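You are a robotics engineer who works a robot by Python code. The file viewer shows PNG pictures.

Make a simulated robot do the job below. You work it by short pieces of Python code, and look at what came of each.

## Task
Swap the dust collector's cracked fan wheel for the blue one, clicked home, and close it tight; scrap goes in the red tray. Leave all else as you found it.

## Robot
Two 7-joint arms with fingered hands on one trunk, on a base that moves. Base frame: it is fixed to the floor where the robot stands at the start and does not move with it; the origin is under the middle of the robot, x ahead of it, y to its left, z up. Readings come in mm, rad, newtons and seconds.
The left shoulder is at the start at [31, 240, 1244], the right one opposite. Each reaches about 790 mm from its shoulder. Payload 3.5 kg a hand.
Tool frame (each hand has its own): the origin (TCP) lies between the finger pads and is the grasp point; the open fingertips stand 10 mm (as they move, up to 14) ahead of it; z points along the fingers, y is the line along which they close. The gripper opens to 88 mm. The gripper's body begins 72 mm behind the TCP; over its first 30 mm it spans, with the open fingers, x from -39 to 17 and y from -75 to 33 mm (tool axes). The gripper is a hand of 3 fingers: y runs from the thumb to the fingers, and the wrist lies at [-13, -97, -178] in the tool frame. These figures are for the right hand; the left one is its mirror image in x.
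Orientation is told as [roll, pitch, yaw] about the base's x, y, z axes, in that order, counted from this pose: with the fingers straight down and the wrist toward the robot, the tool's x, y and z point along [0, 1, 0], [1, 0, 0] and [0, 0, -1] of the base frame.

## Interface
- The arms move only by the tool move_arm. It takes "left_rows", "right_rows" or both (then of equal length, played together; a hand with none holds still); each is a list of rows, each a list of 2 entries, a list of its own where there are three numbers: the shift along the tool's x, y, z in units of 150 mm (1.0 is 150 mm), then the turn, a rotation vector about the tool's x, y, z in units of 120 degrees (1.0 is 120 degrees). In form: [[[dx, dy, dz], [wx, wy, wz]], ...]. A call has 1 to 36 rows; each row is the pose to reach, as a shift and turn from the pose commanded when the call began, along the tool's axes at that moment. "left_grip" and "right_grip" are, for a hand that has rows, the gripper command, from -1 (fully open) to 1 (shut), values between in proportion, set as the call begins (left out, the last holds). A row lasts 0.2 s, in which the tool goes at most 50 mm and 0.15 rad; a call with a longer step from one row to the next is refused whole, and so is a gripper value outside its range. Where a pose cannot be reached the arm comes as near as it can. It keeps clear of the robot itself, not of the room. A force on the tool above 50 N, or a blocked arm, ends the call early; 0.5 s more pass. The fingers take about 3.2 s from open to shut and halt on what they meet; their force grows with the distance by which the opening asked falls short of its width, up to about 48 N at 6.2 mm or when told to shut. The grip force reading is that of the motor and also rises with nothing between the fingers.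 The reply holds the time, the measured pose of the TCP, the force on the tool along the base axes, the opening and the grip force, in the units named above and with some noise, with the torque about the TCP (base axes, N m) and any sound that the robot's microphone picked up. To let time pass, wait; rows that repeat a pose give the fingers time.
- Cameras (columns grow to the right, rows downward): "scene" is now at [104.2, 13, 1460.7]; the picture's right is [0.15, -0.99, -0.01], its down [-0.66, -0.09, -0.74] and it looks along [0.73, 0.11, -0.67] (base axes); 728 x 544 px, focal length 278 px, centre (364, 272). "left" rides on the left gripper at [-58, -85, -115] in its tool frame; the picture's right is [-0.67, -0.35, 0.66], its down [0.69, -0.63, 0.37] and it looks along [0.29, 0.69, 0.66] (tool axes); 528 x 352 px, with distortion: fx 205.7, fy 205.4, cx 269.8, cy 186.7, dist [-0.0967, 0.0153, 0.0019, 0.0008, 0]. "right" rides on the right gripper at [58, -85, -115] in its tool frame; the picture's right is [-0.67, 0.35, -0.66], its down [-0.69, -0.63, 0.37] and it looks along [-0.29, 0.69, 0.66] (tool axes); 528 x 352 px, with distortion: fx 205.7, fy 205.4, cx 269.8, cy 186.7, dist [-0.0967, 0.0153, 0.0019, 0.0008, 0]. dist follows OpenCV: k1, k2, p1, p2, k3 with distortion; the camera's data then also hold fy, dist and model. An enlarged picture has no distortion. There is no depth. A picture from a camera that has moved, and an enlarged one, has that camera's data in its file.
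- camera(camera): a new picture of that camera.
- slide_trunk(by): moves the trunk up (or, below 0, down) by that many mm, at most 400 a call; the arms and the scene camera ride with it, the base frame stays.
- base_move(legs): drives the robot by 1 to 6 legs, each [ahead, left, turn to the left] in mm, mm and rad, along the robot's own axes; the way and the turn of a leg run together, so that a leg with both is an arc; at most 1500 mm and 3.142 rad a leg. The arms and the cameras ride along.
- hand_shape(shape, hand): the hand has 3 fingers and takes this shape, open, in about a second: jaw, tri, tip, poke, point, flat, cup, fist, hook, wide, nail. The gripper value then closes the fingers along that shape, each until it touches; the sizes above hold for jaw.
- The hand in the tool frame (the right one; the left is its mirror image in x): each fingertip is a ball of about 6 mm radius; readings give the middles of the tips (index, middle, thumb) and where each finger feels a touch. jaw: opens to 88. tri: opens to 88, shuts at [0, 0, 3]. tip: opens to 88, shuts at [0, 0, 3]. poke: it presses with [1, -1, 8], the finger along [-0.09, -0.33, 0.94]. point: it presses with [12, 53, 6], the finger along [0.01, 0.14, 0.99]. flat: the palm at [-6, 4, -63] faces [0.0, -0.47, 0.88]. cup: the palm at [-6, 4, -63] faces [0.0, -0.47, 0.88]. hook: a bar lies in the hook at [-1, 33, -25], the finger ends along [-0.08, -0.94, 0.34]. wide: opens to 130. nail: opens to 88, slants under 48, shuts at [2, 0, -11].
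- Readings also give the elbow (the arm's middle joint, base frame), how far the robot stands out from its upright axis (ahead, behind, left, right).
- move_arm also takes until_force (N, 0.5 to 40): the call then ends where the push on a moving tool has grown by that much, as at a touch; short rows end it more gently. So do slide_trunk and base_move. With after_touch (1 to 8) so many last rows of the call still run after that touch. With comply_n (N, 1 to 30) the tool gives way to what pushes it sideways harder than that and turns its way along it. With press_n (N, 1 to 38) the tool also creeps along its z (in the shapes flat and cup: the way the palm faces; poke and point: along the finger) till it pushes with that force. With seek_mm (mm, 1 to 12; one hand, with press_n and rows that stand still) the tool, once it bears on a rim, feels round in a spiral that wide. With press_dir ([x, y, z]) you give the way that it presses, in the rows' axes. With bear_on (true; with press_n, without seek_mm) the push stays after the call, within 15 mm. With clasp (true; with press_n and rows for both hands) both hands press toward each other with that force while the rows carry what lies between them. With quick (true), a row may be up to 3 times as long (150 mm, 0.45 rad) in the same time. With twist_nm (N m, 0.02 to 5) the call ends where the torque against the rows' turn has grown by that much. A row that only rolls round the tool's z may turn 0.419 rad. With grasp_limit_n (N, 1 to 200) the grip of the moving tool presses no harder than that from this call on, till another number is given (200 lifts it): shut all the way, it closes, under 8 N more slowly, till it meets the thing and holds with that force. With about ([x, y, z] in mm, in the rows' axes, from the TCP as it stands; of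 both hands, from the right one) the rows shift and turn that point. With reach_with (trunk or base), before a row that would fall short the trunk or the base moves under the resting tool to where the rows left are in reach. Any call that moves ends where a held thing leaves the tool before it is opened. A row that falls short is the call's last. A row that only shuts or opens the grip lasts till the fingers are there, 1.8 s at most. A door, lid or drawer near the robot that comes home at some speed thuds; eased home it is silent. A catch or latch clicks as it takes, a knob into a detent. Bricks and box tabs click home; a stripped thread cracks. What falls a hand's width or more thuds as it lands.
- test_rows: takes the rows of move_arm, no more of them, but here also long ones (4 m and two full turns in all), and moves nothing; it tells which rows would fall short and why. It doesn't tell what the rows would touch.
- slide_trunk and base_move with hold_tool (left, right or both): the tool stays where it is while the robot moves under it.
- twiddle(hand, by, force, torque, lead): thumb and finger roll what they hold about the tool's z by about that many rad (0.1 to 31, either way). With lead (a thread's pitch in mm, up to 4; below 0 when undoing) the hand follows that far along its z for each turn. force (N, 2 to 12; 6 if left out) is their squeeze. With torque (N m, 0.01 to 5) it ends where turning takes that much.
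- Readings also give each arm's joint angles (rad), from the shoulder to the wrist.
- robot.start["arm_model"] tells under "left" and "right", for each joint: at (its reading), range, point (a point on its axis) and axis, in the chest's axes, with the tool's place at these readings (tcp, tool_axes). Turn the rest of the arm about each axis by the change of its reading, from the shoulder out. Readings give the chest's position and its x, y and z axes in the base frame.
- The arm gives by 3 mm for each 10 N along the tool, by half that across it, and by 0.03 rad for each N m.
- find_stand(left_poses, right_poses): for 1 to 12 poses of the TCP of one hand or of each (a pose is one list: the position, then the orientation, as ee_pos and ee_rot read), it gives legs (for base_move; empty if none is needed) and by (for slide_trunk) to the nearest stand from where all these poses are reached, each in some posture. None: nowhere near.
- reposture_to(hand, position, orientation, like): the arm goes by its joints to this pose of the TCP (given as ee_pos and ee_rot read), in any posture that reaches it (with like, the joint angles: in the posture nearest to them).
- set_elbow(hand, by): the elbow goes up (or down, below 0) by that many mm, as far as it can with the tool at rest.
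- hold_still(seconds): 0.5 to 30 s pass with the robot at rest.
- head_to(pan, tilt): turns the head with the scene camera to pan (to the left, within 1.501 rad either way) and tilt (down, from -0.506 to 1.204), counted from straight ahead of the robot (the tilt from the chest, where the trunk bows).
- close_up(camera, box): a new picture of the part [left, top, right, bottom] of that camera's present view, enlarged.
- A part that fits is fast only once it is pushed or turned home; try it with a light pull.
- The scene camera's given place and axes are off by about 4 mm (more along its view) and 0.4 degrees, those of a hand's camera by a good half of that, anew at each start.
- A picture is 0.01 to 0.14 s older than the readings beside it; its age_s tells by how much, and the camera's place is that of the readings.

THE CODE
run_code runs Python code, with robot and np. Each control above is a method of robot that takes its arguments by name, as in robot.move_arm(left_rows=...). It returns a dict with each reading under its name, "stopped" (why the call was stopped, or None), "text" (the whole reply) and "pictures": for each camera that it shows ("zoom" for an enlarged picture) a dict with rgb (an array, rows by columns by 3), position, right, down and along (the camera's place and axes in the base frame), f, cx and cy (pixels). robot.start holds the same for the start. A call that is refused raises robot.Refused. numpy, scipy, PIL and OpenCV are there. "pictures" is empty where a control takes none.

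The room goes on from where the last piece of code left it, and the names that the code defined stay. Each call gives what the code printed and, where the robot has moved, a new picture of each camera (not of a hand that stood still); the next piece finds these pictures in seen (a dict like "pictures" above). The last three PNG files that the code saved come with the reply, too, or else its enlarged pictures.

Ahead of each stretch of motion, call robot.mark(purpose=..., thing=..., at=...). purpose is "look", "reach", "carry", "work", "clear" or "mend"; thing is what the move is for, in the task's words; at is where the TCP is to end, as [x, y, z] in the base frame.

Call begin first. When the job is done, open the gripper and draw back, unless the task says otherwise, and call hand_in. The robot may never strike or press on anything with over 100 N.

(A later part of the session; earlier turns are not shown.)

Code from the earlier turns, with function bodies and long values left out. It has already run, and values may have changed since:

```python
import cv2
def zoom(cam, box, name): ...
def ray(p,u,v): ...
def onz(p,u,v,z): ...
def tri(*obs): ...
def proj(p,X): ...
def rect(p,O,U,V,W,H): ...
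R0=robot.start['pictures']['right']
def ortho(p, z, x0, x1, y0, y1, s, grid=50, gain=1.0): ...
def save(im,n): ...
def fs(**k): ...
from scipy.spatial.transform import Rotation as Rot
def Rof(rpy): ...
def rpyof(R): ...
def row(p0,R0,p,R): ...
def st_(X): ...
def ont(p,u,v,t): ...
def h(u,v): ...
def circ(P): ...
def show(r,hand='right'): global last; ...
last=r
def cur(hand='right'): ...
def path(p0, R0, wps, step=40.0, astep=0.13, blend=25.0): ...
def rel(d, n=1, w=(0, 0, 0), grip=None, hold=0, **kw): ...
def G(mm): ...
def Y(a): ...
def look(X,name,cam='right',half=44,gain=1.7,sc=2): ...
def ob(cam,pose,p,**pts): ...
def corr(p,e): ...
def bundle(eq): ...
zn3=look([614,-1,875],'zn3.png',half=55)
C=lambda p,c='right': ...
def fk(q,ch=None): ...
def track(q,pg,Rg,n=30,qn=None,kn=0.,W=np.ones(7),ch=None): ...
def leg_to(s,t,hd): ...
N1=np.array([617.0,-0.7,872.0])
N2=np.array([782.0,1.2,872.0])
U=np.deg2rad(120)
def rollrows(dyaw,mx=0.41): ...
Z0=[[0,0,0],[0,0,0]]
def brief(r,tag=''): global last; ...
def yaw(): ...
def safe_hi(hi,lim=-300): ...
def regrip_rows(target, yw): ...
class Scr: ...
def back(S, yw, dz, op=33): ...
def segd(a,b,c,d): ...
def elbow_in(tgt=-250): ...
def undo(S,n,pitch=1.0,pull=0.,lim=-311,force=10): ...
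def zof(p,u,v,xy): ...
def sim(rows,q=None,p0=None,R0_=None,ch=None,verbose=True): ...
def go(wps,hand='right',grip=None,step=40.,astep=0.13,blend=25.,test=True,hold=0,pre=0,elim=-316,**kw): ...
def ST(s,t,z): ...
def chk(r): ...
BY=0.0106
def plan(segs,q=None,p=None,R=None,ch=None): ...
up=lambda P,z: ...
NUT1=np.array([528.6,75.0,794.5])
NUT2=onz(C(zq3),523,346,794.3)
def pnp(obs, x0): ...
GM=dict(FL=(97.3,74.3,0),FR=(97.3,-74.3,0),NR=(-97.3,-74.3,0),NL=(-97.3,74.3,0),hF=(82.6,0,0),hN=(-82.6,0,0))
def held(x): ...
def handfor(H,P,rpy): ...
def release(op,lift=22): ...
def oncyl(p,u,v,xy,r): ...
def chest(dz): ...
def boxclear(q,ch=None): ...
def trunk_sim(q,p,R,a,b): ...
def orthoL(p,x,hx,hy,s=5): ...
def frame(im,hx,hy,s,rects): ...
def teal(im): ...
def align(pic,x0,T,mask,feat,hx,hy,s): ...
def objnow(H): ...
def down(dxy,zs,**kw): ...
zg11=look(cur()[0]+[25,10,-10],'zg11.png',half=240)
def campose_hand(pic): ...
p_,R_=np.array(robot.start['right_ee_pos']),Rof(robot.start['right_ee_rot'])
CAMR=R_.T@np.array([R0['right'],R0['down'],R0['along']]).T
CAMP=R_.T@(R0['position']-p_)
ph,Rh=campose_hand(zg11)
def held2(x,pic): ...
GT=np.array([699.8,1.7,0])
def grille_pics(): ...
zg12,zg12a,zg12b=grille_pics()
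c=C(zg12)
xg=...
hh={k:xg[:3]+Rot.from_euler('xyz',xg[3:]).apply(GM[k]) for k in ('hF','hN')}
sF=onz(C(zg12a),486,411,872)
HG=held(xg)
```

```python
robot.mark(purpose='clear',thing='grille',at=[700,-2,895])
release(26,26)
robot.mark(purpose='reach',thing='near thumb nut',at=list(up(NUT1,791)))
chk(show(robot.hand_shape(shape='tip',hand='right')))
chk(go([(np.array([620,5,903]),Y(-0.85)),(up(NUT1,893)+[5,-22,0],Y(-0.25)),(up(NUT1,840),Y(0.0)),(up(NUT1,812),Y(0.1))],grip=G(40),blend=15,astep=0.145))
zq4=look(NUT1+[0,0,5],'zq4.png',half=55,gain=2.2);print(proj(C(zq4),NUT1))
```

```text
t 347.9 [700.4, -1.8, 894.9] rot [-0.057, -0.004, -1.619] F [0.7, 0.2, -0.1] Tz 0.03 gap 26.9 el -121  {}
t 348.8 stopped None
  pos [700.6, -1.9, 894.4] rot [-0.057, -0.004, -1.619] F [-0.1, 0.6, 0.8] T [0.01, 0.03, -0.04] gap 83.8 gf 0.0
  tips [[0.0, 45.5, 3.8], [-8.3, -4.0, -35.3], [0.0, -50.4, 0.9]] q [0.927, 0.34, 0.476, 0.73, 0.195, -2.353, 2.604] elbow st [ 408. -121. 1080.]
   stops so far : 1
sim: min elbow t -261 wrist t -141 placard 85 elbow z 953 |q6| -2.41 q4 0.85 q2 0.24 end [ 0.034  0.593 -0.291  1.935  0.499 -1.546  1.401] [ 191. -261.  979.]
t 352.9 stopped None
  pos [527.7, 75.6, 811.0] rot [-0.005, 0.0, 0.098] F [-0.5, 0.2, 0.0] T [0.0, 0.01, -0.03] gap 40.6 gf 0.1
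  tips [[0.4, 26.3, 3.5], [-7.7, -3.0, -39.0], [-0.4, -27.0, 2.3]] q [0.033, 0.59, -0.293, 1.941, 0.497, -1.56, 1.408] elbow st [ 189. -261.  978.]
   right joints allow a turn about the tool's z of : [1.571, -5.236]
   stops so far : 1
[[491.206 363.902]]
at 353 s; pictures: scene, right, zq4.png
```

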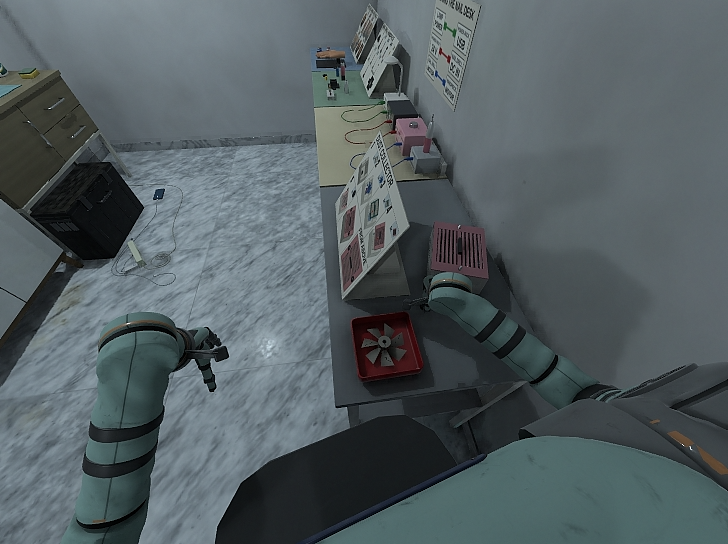

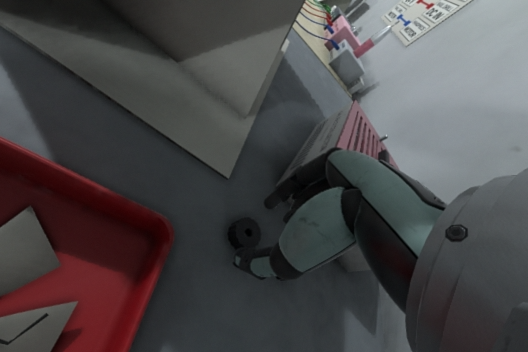

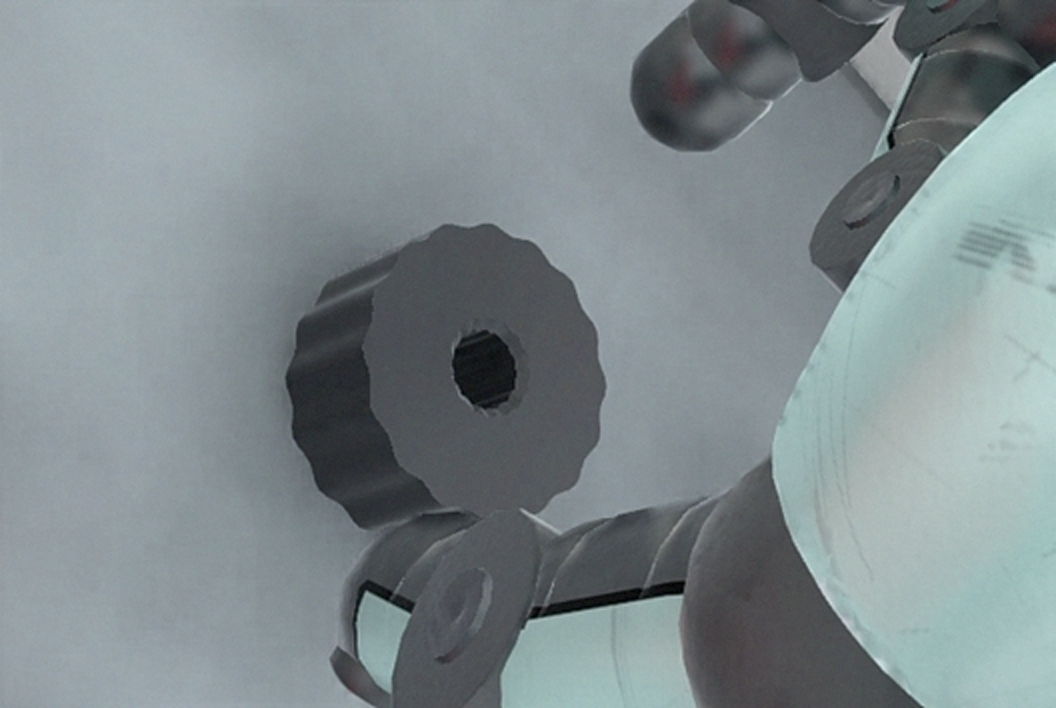

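```python
NUT1=onz(C(zq4),490,367,794.0);print(NUT1)
go([(up(NUT1,791.2),Y(0.1))],step=10,until_force=3)
show(robot.move_arm(right_rows=[Z0,Z0],right_grip=1,grasp_limit_n=9))
GN=cur()
zq5=look(NUT1,'zq5.png',half=55,gain=2.2)
assert last['right_finger_gap']>15
robot.mark(purpose='carry',thing='near thumb nut',at=[617,-0.7,872])
chk(go([(up(NUT1,850),Y(0.05)),(up(NUT1,897)+[25,-20,0],Y(0.0)),(up(N1,896),Y(0.0))],blend=18,step=35))
zq6=look(N1+[0,0,12],'zq6.png',half=55,gain=2.0)
zs7=look(N1+[0,0,12],'zs7.png',cam='scene',half=40,gain=1.8,sc=1)
```

```text
[528.649  74.716 794.   ]
sim: min elbow t -260 wrist t -96 placard 163 elbow z 977 |q6| -1.53 q4 1.87 q2 0.59 end [ 0.033  0.59  -0.323  1.874  0.447 -1.468  1.399] [ 190. -260.  977.]
t 354.2 stopped None
  pos [529.9, 74.9, 792.3] rot [0.004, 0.001, 0.097] F [0.4, 1.1, 0.4] T [-0.02, -0.01, 0.01] gap 40.6 gf 0.0
  tips [[0.4, 26.3, 3.5], [-7.7, -3.0, -39.0], [-0.4, -27.0, 2.3]] q [0.031, 0.6, -0.326, 1.883, 0.457, -1.473, 1.412] elbow st [ 190. -261.  978.]
   right joints allow a turn about the tool's z of : [1.92, -1.047]
   stops so far : 1
t 356.3 stopped None
  pos [529.9, 75.0, 792.2] rot [0.002, 0.001, 0.097] F [0.2, 0.2, 0.2] T [-0.01, 0.0, 0.01] gap 21.5 gf 4.1
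  tips [[-0.2, 15.5, 2.6], [-8.1, -3.0, -46.0], [0.0, -15.6, 2.1]] q [0.031, 0.6, -0.326, 1.883, 0.457, -1.471, 1.41] elbow st [ 190. -261.  978.]
   left_mean force : [-0.05, -0.07, 0.09]
   right_mean force : [-0.14, -0.17, -0.04]
   right_touch : [[0.1, 12.2, 2.6], None, [-1.4, -11.7, 2.8]]
   right joints allow a turn about the tool's z of : [1.92, -1.047]
   stops so far : 1
sim: min elbow t -294 wrist t -187 placard 146 elbow z 977 |q6| -1.89 q4 1.88 q2 0.58 end [ 0.119  0.739  0.005  1.881  0.825 -1.673  1.286] [ 226. -294. 1013.]
t 358.5 stopped None
  pos [615.4, 0.1, 897.6] rot [-0.002, -0.004, -0.004] F [0.1, -0.5, 0.3] T [0.02, 0.05, 0.01] gap 18.9 gf 4.3
  tips [[0.9, 16.2, 4.2], [-7.1, -3.3, -47.1], [0.5, -17.0, 2.3]] q [0.113, 0.728, 0.017, 1.897, 0.82, -1.689, 1.286] elbow st [ 223. -292. 1011.]
   right_touch : [[0.2, 11.0, 4.6], None, [-1.6, -12.4, 3.2]]
   right joints allow a turn about the tool's z of : [2.269, -5.061]
   stops so far : 1
at 359 s; pictures: scene, right, zq5.png, zq6.png, zs7.png
```

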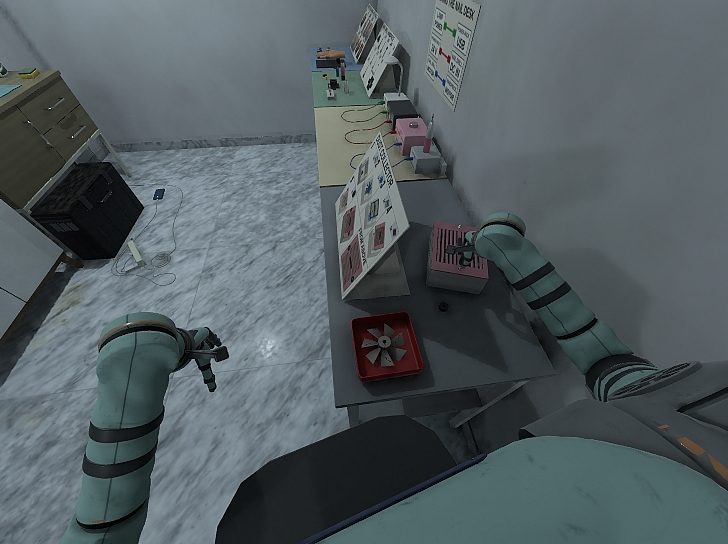

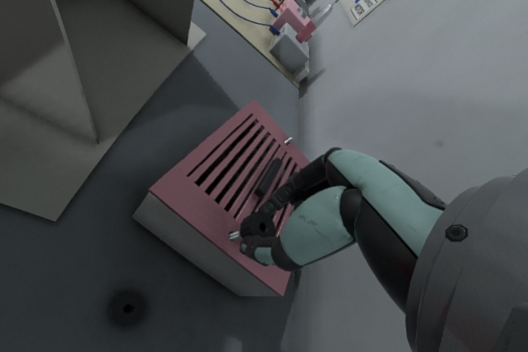

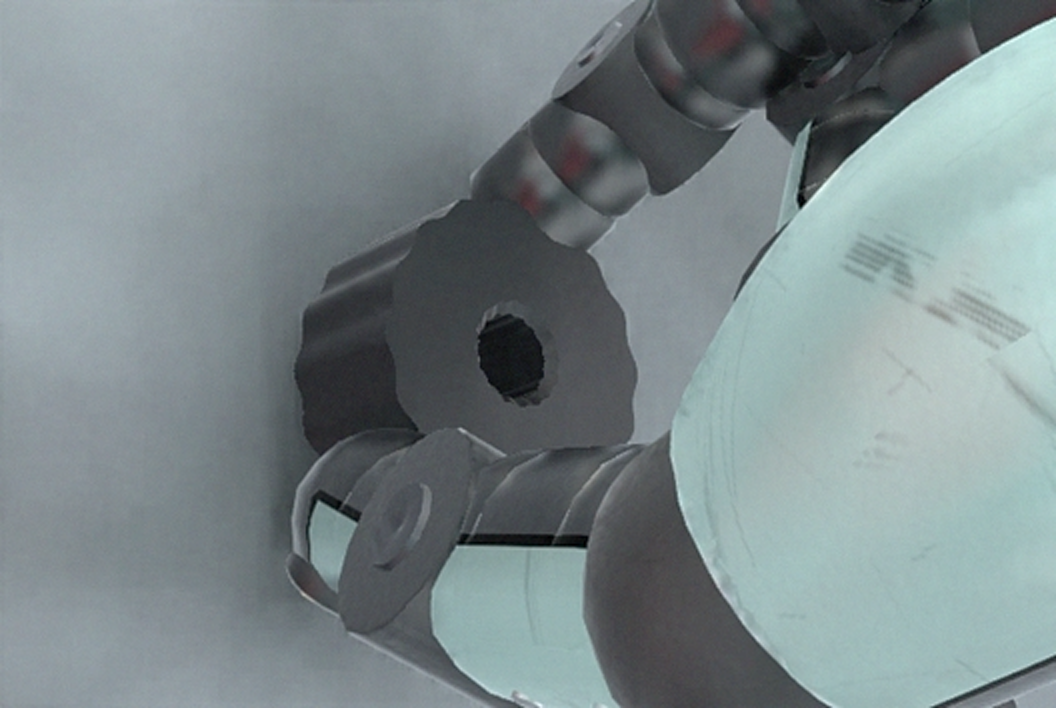

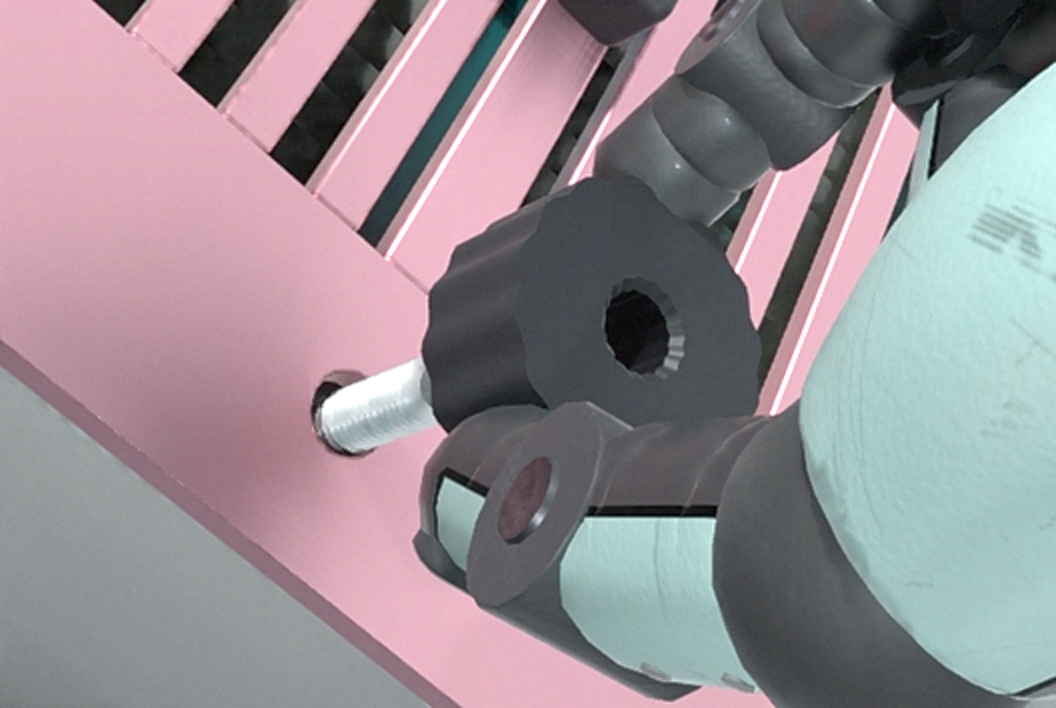

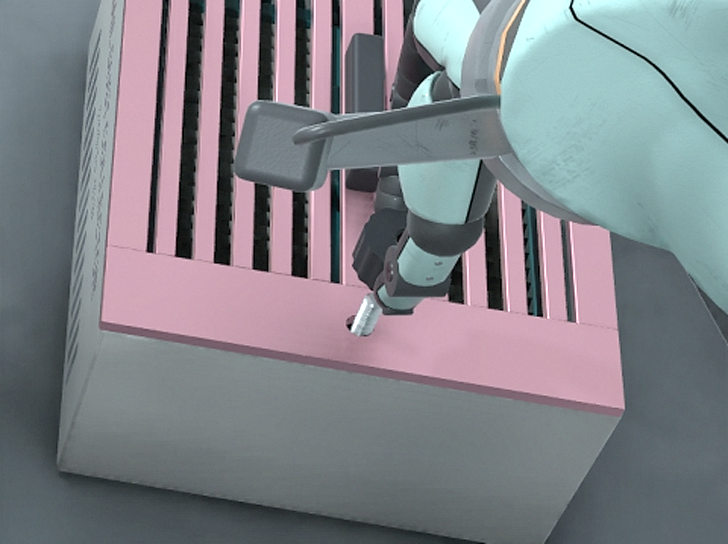

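```python
p,R=cur();c=C(zq6)
nt=onz(c,644,328,p[2]+1.8);print('nut',nt,'in tool before',GN[1].T@(onz(C(zq5),517,354,794)-GN[0]),'now',R.T@(nt-p))
print('stud axis px',proj(c,[up(N1,859),up(N1,865),up(N1,871)]),'seen foot',onz(c,349,417,858.9))
d=N1[:2]-nt[:2];print(d)
down(d,[5,10,13,15,17,19,21,23,25,27,29],until_force=2.0)
zq7=look(N1+[0,0,5],'zq7.png',half=55,gain=2.0)
```

```text
nut [615.386  -1.396 899.4  ] in tool before [ 0.4   -1.794 -1.797] now [-1.499 -0.001 -1.797]
stud axis px [[364.098 413.382]
 [400.432 399.558]
 [438.463 385.088]] seen foot [615.826   0.361 858.9  ]
[1.614 0.696]
t 360.9 stopped stopped in row 9 (right hand): the force on the tool changed by as much as was asked; the commanded pose now lies on the row's line, as far along as the tool got
  pos [617.3, 3.4, 873.2] rot [-0.002, -0.004, -0.002] F [0.1, 1.5, -0.6] T [-0.01, -0.03, 0.01] gap 19.7 gf 4.1
  tips [[-0.2, 16.5, 2.8], [-7.1, -3.3, -47.1], [1.3, -16.8, 2.8]] q [0.101, 0.71, -0.016, 1.847, 0.752, -1.599, 1.26] elbow st [ 218. -285. 1003.]
   right_touch : [[-0.5, 12.5, 2.7], None, [-1.2, -13.5, 3.1]]
   right joints allow a turn about the tool's z of : [2.269, -4.887]
   stops so far : 1
   stopped in row 9 (right hand) : the force on the tool changed by as much as was asked; the commanded pose now lies on the row's line, as far along as the tool got
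at 361 s; pictures: scene, right, zq7.png
```

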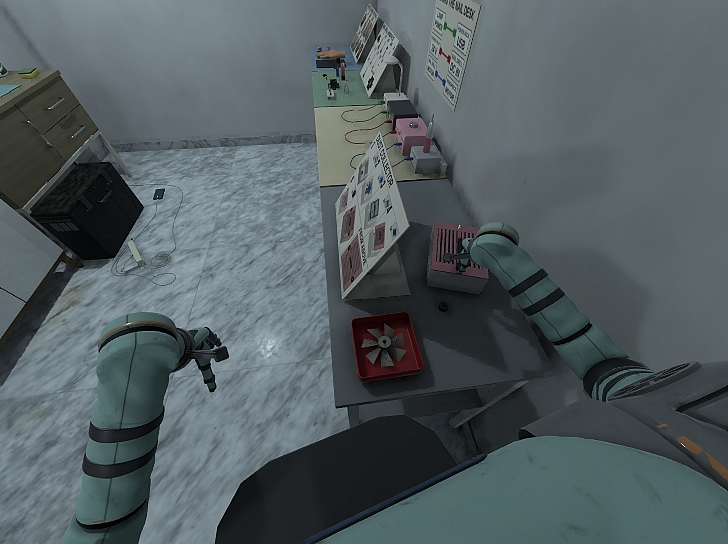

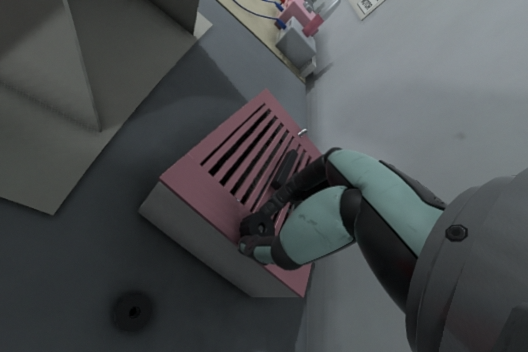

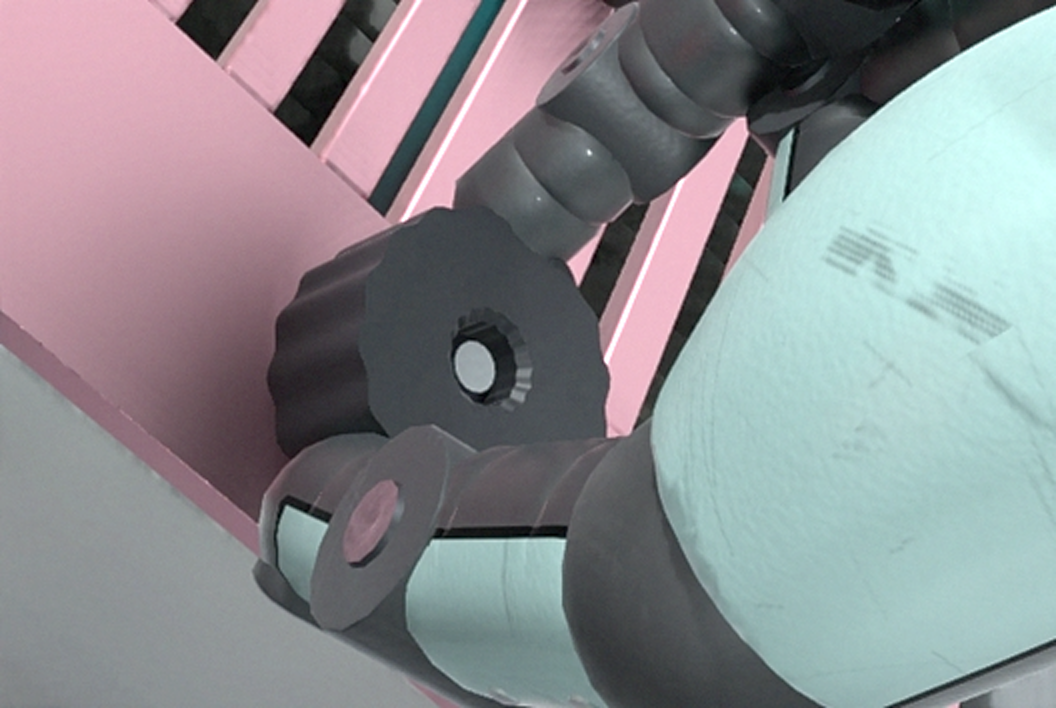

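```python
print(onz(C(zq7),474,367,872))
robot.mark(purpose='work',thing='near thumb nut',at=[617,0,869])
N1b=0.5*(N1+onz(C(zq7),474,367,872))
p,R=cur();sh=R.T@np.r_[(N1b-p)[:2]*0.7,0]/150
rows=[[list(map(float,sh*min(1,i/3))),[0,0,float(1.7*i/12/U)]] for i in range(1,13)]
r=chk(brief(robot.move_arm(right_rows=rows,press_n=1.5,twist_nm=0.15),'start'))
zq8=look(N1+[0,0,5],'zq8.png',half=55,gain=2.0)
def tighten(S,n,lim=-308,force=10,tw=0.15,mx=0.41):
    for k in range(n):
        hi=safe_hi(S.hi,lim)
        r=back(S,hi,S.pend,op=34)
        if r['stopped'] or any('leant' in x for x in r):return 'stop'
        if hi<S.minhi: elbow_in(S.el)
        d=S.lo-S.yaw;y0=yaw()
        r=brief(robot.move_arm(right_rows=[Z0]+rollrows(d,mx),right_grip=1,grasp_limit_n=force,twist_nm=tw),'turn')
        S.yaw=yaw() if r['stopped'] else S.lo;d=S.yaw-hi
        S.turned-=d;z=max(869.3,S.z+d/6.283);S.pend=z-S.z;S.z=z
        if r['stopped'] or any('leant' in x for x in r):return 'stop'
        if r['right_finger_gap']<14:return 'lost'
S=Scr();S.xy=N1b[:2];S.lo=-1.7;S.hi=0.45;S.minhi=0.2;S.el=-258;S.yaw=yaw();S.turned=1.7;S.z=871.3;S.pend=871.3-cur()[0][2]+0.4;S.err=np.zeros(3)
print(tighten(S,3),S.turned,S.z)
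zq9=look(N1+[0,0,5],'zq9.png',half=55,gain=2.0)
```

```text
[616.51    0.059 872.   ]
start t 363.8 [617.6, -1.7, 871.7] rot [-0.002, 0.002, -1.703] F [4.1, 0.5, 0.3] Tz 0.01 gap 20.1 el -63  {'right_touch': [[0.6, 11.3, 3.0], None, [1.2, -13.0, 3.0]]}
back t 367.0 [616.3, -2.0, 870.1] rot [-0.004, 0.001, 0.251] F [1.2, 0.2, 0.1] Tz -0.02 gap 33.6 el -302  {}
turn t 369.5 [616.1, 0.8, 870.8] rot [-0.003, 0.003, -1.696] F [-2.1, 3.2, -0.5] Tz 0.04 gap 20.6 el -65  {'right_touch': [[0.9, 13.4, 2.6], None, [0.3, -11.8, 2.3]]}
back t 372.3 [616.3, -2.1, 872.4] rot [0.001, 0.003, 0.251] F [0.3, 0.1, -0.1] Tz 0.01 gap 35.9 el -302  {}
turn t 375.1 [617.2, -1.2, 871.5] rot [0.001, -0.003, -1.701] F [1.1, -1.3, -0.4] Tz 0.05 gap 20.7 el -64  {'right_touch': [[-0.2, 11.6, 2.7], None, [0.6, -11.0, 2.0]]}
back t 377.9 [616.2, 0.9, 871.2] rot [-0.002, 0.002, 0.204] F [0.0, -0.4, 0.6] Tz 0.02 gap 32.3 el -303  {}
turn t 380.2 [617.8, -1.4, 870.5] rot [0.0, 0.003, -1.698] F [3.8, 0.6, -0.1] Tz 0.01 gap 21.2 el -65  {'right_touch': [[0.4, 13.3, 3.8], None, [0.1, -11.6, 1.6]]}
None 7.5 870.376874104727
at 380 s; pictures: scene, right, zq8.png, zq9.png
```

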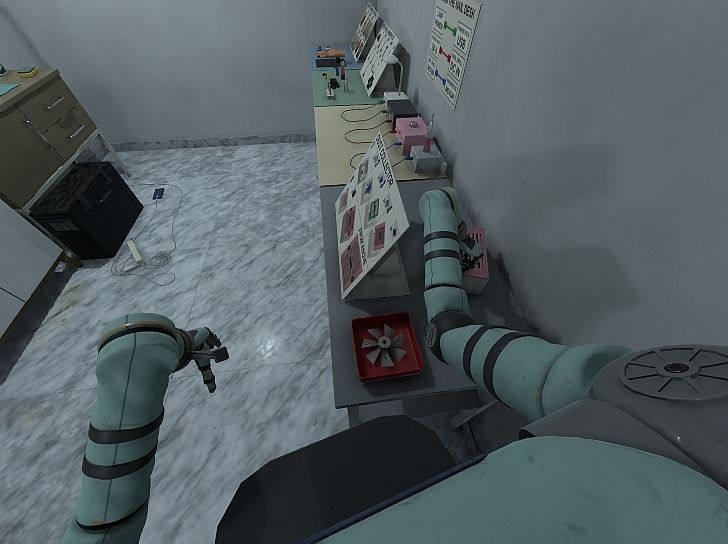

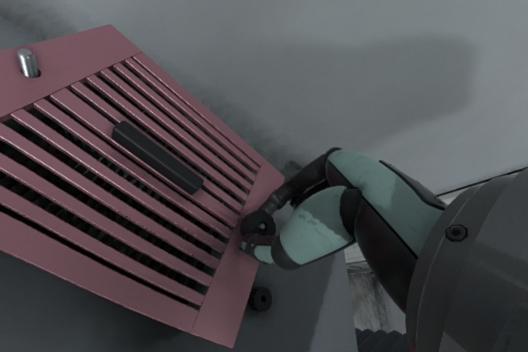

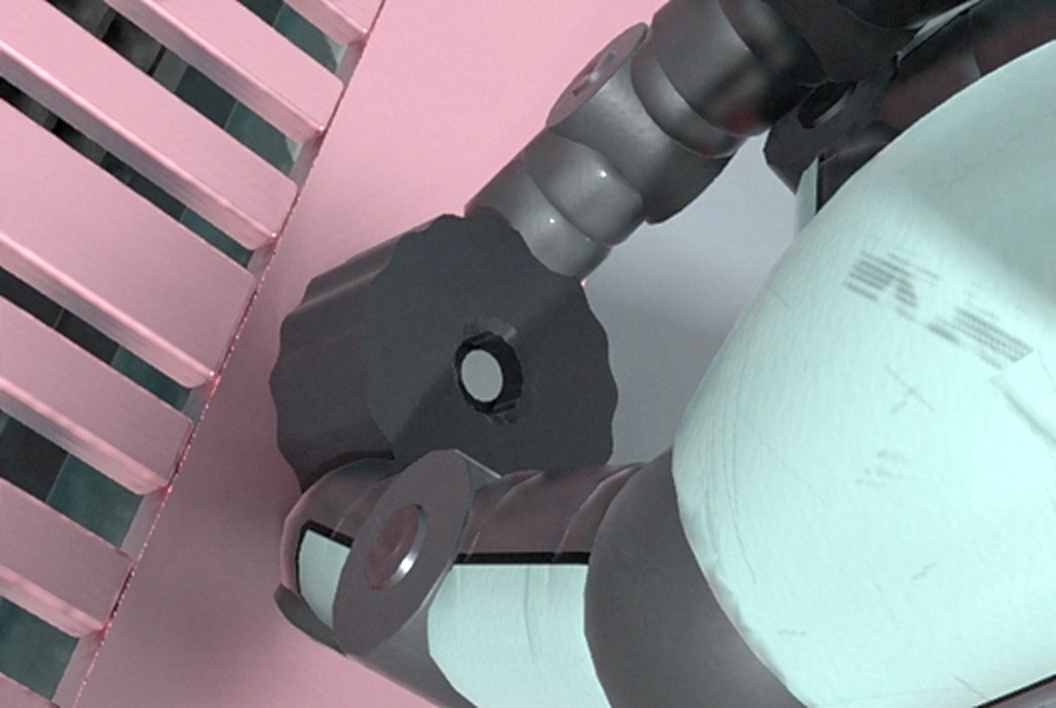

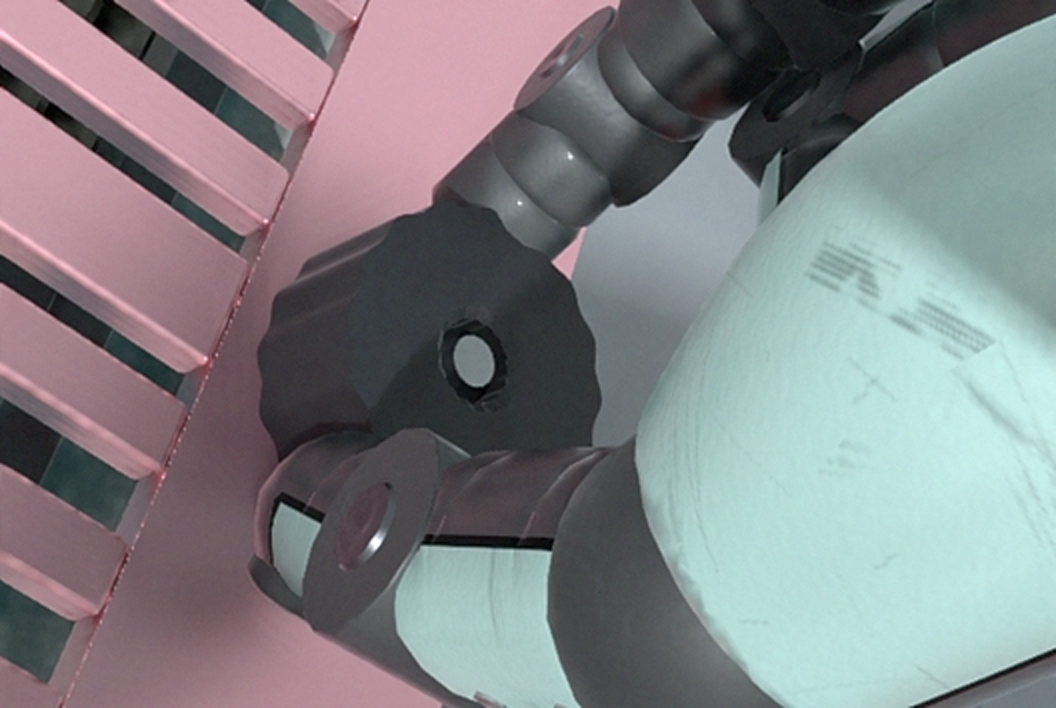

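```python
S.minhi=0.05
res=tighten(S,5);print(res,S.turned,S.z)
zq10=look(N1+[0,0,5],'zq10.png',half=55,gain=2.0)
if res is None:
    res=tighten(S,3,force=14,tw=0.13,mx=0.2);print(res,S.turned,S.z)
zq11=look(N1+[0,0,5],'zq11.png',half=55,gain=2.0)
print(last['right_gripper_force'],last['right_wrist_torque'])
```

```text
back t 383.5 [615.9, -1.7, 870.5] rot [-0.004, -0.001, 0.206] F [-0.3, -0.6, 0.4] Tz 0.01 gap 33.9 el -304  {}
turn t 386.0 [617.4, -0.0, 870.3] rot [0.0, 0.0, -1.693] F [0.1, -0.1, -0.4] Tz 0.02 gap 19.1 el -65  {'right_touch': [[-0.3, 12.1, 3.3], None, [0.0, -12.5, 1.5]]}
back t 388.9 [617.3, 0.4, 870.0] rot [-0.002, -0.002, 0.251] F [-0.2, -0.1, -0.4] Tz 0.02 gap 33.0 el -308  {}
turn t 391.4 [616.7, -1.2, 869.2] rot [-0.001, 0.004, -1.698] F [1.8, -2.8, 0.0] Tz 0.02 gap 18.7 el -67  {'right_touch': [[-0.6, 11.2, 3.5], None, [0.1, -12.0, 1.6]]}
back t 394.2 [617.8, 0.2, 870.5] rot [-0.003, 0.0, 0.203] F [-0.1, 0.0, 0.1] Tz 0.01 gap 35.2 el -301  {}
turn t 396.8 [616.6, -1.0, 869.5] rot [-0.007, 0.001, -1.697] F [-0.3, -2.2, -1.4] Tz -0.01 gap 20.4 el -65  {'right_touch': [[1.7, 11.9, 3.1], None, [0.8, -11.9, 2.2]]}
back t 399.6 [617.0, 0.8, 868.3] rot [0.001, -0.001, 0.251] F [0.5, -0.4, -0.6] Tz 0.01 gap 31.7 el -311  {}
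turn t 401.9 [616.6, -0.5, 868.4] rot [-0.003, 0.003, -1.697] F [3.0, -0.8, 0.6] Tz 0.07 gap 19.2 el -68  {'right_touch': [[-0.7, 12.1, 3.2], None, [1.6, -13.2, 1.9]]}
back t 405.4 [616.1, -1.8, 869.0] rot [0.003, 0.002, 0.154] F [0.8, -1.2, 0.0] Tz 0.03 gap 32.4 el -304  {}
turn t 407.9 [615.6, -1.5, 868.9] rot [-0.003, 0.001, -1.693] F [-2.1, 0.4, 0.4] Tz 0.03 gap 17.0 el -67  {'right_touch': [[0.6, 10.9, 3.8], None, [0.3, -13.0, 2.1]]}
None 17.05 869.3
back t 410.6 [616.4, -1.1, 869.6] rot [-0.004, 0.001, 0.2] F [0.6, 0.3, 0.1] Tz 0.0 gap 34.6 el -308  {}
turn t 414.1 [615.9, -1.5, 869.4] rot [0.002, 0.004, -1.695] F [-0.7, -0.6, 0.2] Tz 0.02 gap 18.8 el -69  {'right_touch': [[1.1, 11.6, 4.1], None, [1.4, -11.3, 2.0]]}
back t 416.8 [618.8, -0.6, 868.7] rot [-0.008, 0.0, 0.154] F [0.7, -0.3, -0.3] Tz -0.01 gap 34.3 el -299  {}
turn t 420.6 [616.7, -2.6, 869.2] rot [0.001, -0.001, -1.675] F [1.2, -1.4, 0.5] Tz 0.16 gap 17.8 el -71 stopped in row 11 (right hand): the torque grew by the amount asked; the commanded pose is now the measured one {'right_touch': [[-0.1, 11.1, 2.1], None, [-1.8, -13.0, 1.7]], 'stopped in row 11 (right hand)': 'the torque grew by the amount asked; the commanded pose is now the measured one'}
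stop 20.775 869.3
14.3 [-0.05, -0.02, 0.16]
at 421 s; pictures: scene, right, zq10.png, zq11.png
```

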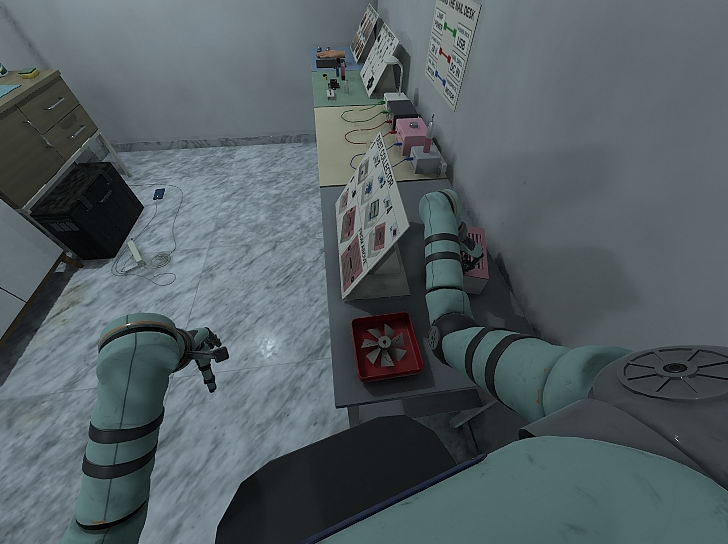

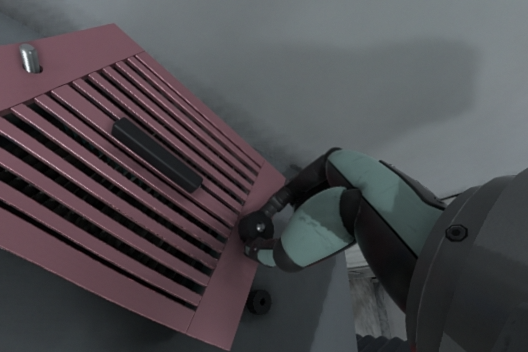

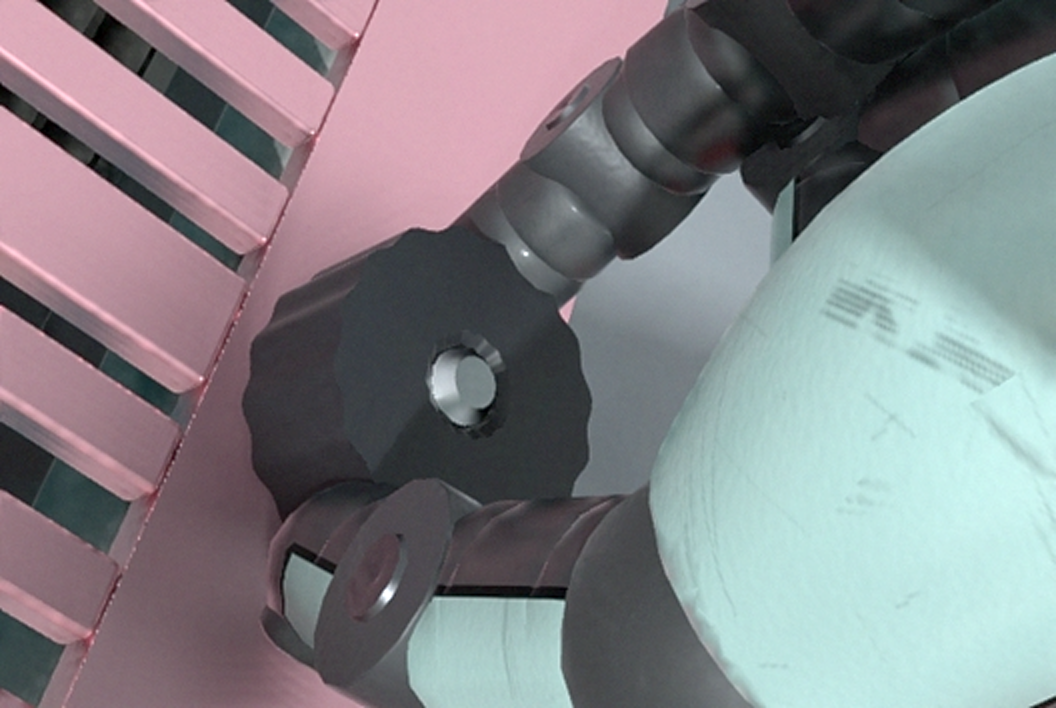

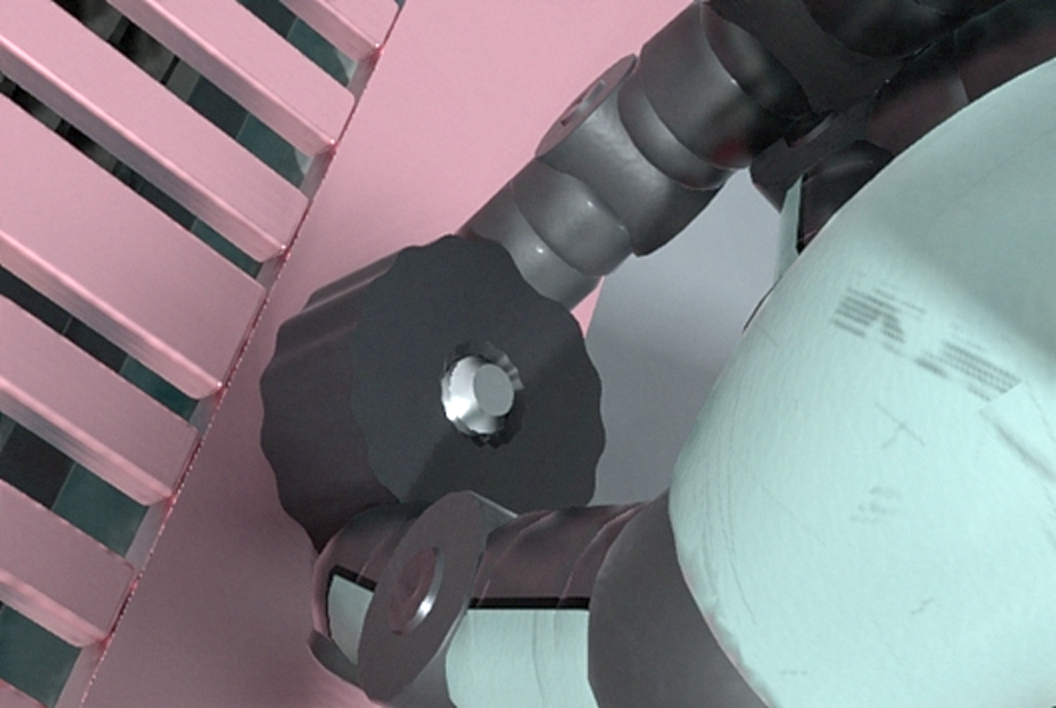

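```python
def flute_phase(pic,N,z=871.0):
    # angle of the 16 flutes from the nut's dark outline (lower rim, side toward the camera)
    c=C(pic);g=c['rgb'].astype(np.float32)[...,0];a0=np.arctan2(*(c['position']-N)[[1,0]])
    A=a0+np.linspace(-1.15,0.35,200);rr=np.linspace(9,16,141)
    P=np.stack([N[0]+np.cos(A)[:,None]*rr,N[1]+np.sin(A)[:,None]*rr,np.full((200,141),859.)],-1)
    q=proj(c,P.reshape(-1,3)).reshape(200,141,2).astype(np.float32);im=cv2.GaussianBlur(cv2.remap(g,q[...,0],q[...,1],cv2.INTER_LINEAR),(0,0),1.5)
    e=rr[np.argmax(np.diff(im,axis=1),1)];u=A-A.mean()
    s=np.linalg.lstsq(np.c_[np.cos(16*A),np.sin(16*A),u**0,u,u*u],e,rcond=None)[0]
    return round(float(np.arctan2(s[1],s[0])/16),3),round(float(np.hypot(s[0],s[1])),2)
print(flute_phase(zq11,N1),'at start',flute_phase(zn3,N1))
rows=rollrows(-0.15,0.04)
r=brief(robot.move_arm(right_rows=rows+[rows[-1]],twist_nm=0.08,grasp_limit_n=16),'snug');print(r['right_gripper_force'],r['right_wrist_torque'],r['right_fingertips'])
zq12=look(N1+[0,0,5],'zq12.png',half=55,gain=2.0);print(flute_phase(zq12,N1))
```

```text
(0.037, 0.48) at start (-0.003, 0.22)
snug t 422.0 [616.9, -1.5, 869.5] rot [0.002, -0.002, -1.825] F [-1.4, -1.7, 0.2] Tz 0.26 gap 18.8 el -58  {'right_touch': [[1.7, 12.4, 3.3], None, [-0.6, -12.8, 1.8]]}
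16.7 [-0.04, -0.02, 0.26] [[2.2, 14.0, 2.4], [-7.0, -2.5, -49.0], [-1.9, -16.0, 2.0]]
(0.032, 0.34)
at 422 s; pictures: scene, right, zq12.png
```

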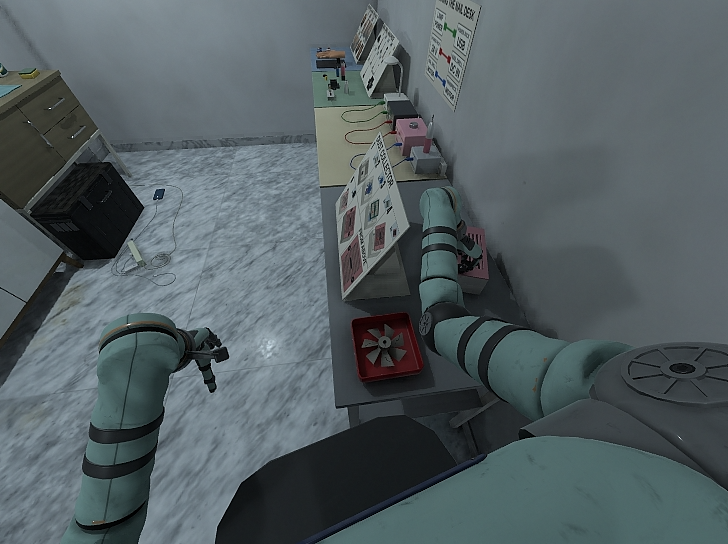

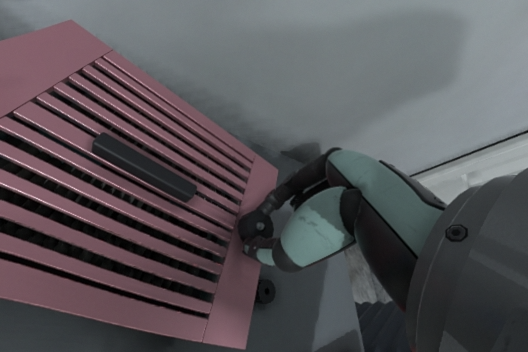

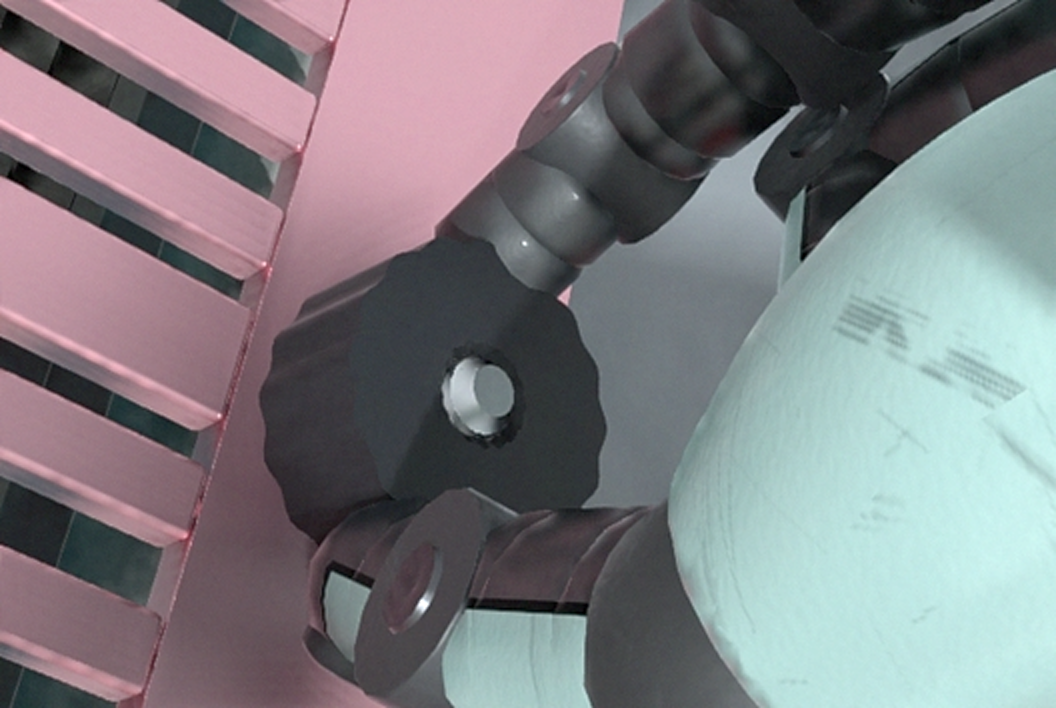

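```python
robot.mark(purpose='clear',thing='near thumb nut',at=[617,-1,892])
release(40,23)
zq13=look(N1+[0,0,5],'zq13.png',half=55,gain=2.0);print(flute_phase(zq13,N1))
robot.mark(purpose='reach',thing='far thumb nut',at=list(up(NUT2,791)))
chk(go([(np.array([580,-5,895]),Y(-1.2)),(up(NUT2,890)+[-6,-10,0],Y(-0.7)),(up(NUT2,840)+[-4,0,0],Y(-0.4)),(up(NUT2,812),Y(-0.3))],blend=15,astep=0.145))
zq14=look(NUT2+[0,0,5],'zq14.png',half=55,gain=2.2);print(proj(C(zq14),NUT2))
```

```text
t 424.1 [617.8, -1.2, 892.6] rot [0.001, -0.002, -1.831] F [0.0, 1.1, 0.7] Tz -0.01 gap 40.3 el -41  {}
(-0.076, 0.24)
sim: min elbow t -207 wrist t -117 placard 63 elbow z 936 |q6| -2.50 q4 1.32 q2 -0.04 end [-0.019  0.355 -0.062  1.924  0.353 -1.755  1.541] [ 162. -207.  950.]
t 427.4 stopped None
  pos [535.5, 25.4, 812.3] rot [0.002, -0.001, -0.298] F [0.8, 1.0, 0.3] T [0.02, -0.01, 0.03] gap 40.3 gf 0.0
  tips [[0.3, 25.7, 3.7], [-6.2, -4.3, -40.6], [0.1, -26.5, 2.9]] q [-0.023, 0.391, -0.087, 1.937, 0.38, -1.766, 1.585] elbow st [ 162. -215.  952.]
   right joints allow a turn about the tool's z of : [2.269, -5.585]
   stops so far : 1
[[491.508 364.713]]
at 427 s; pictures: scene, right, zq13.png, zq14.png
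```

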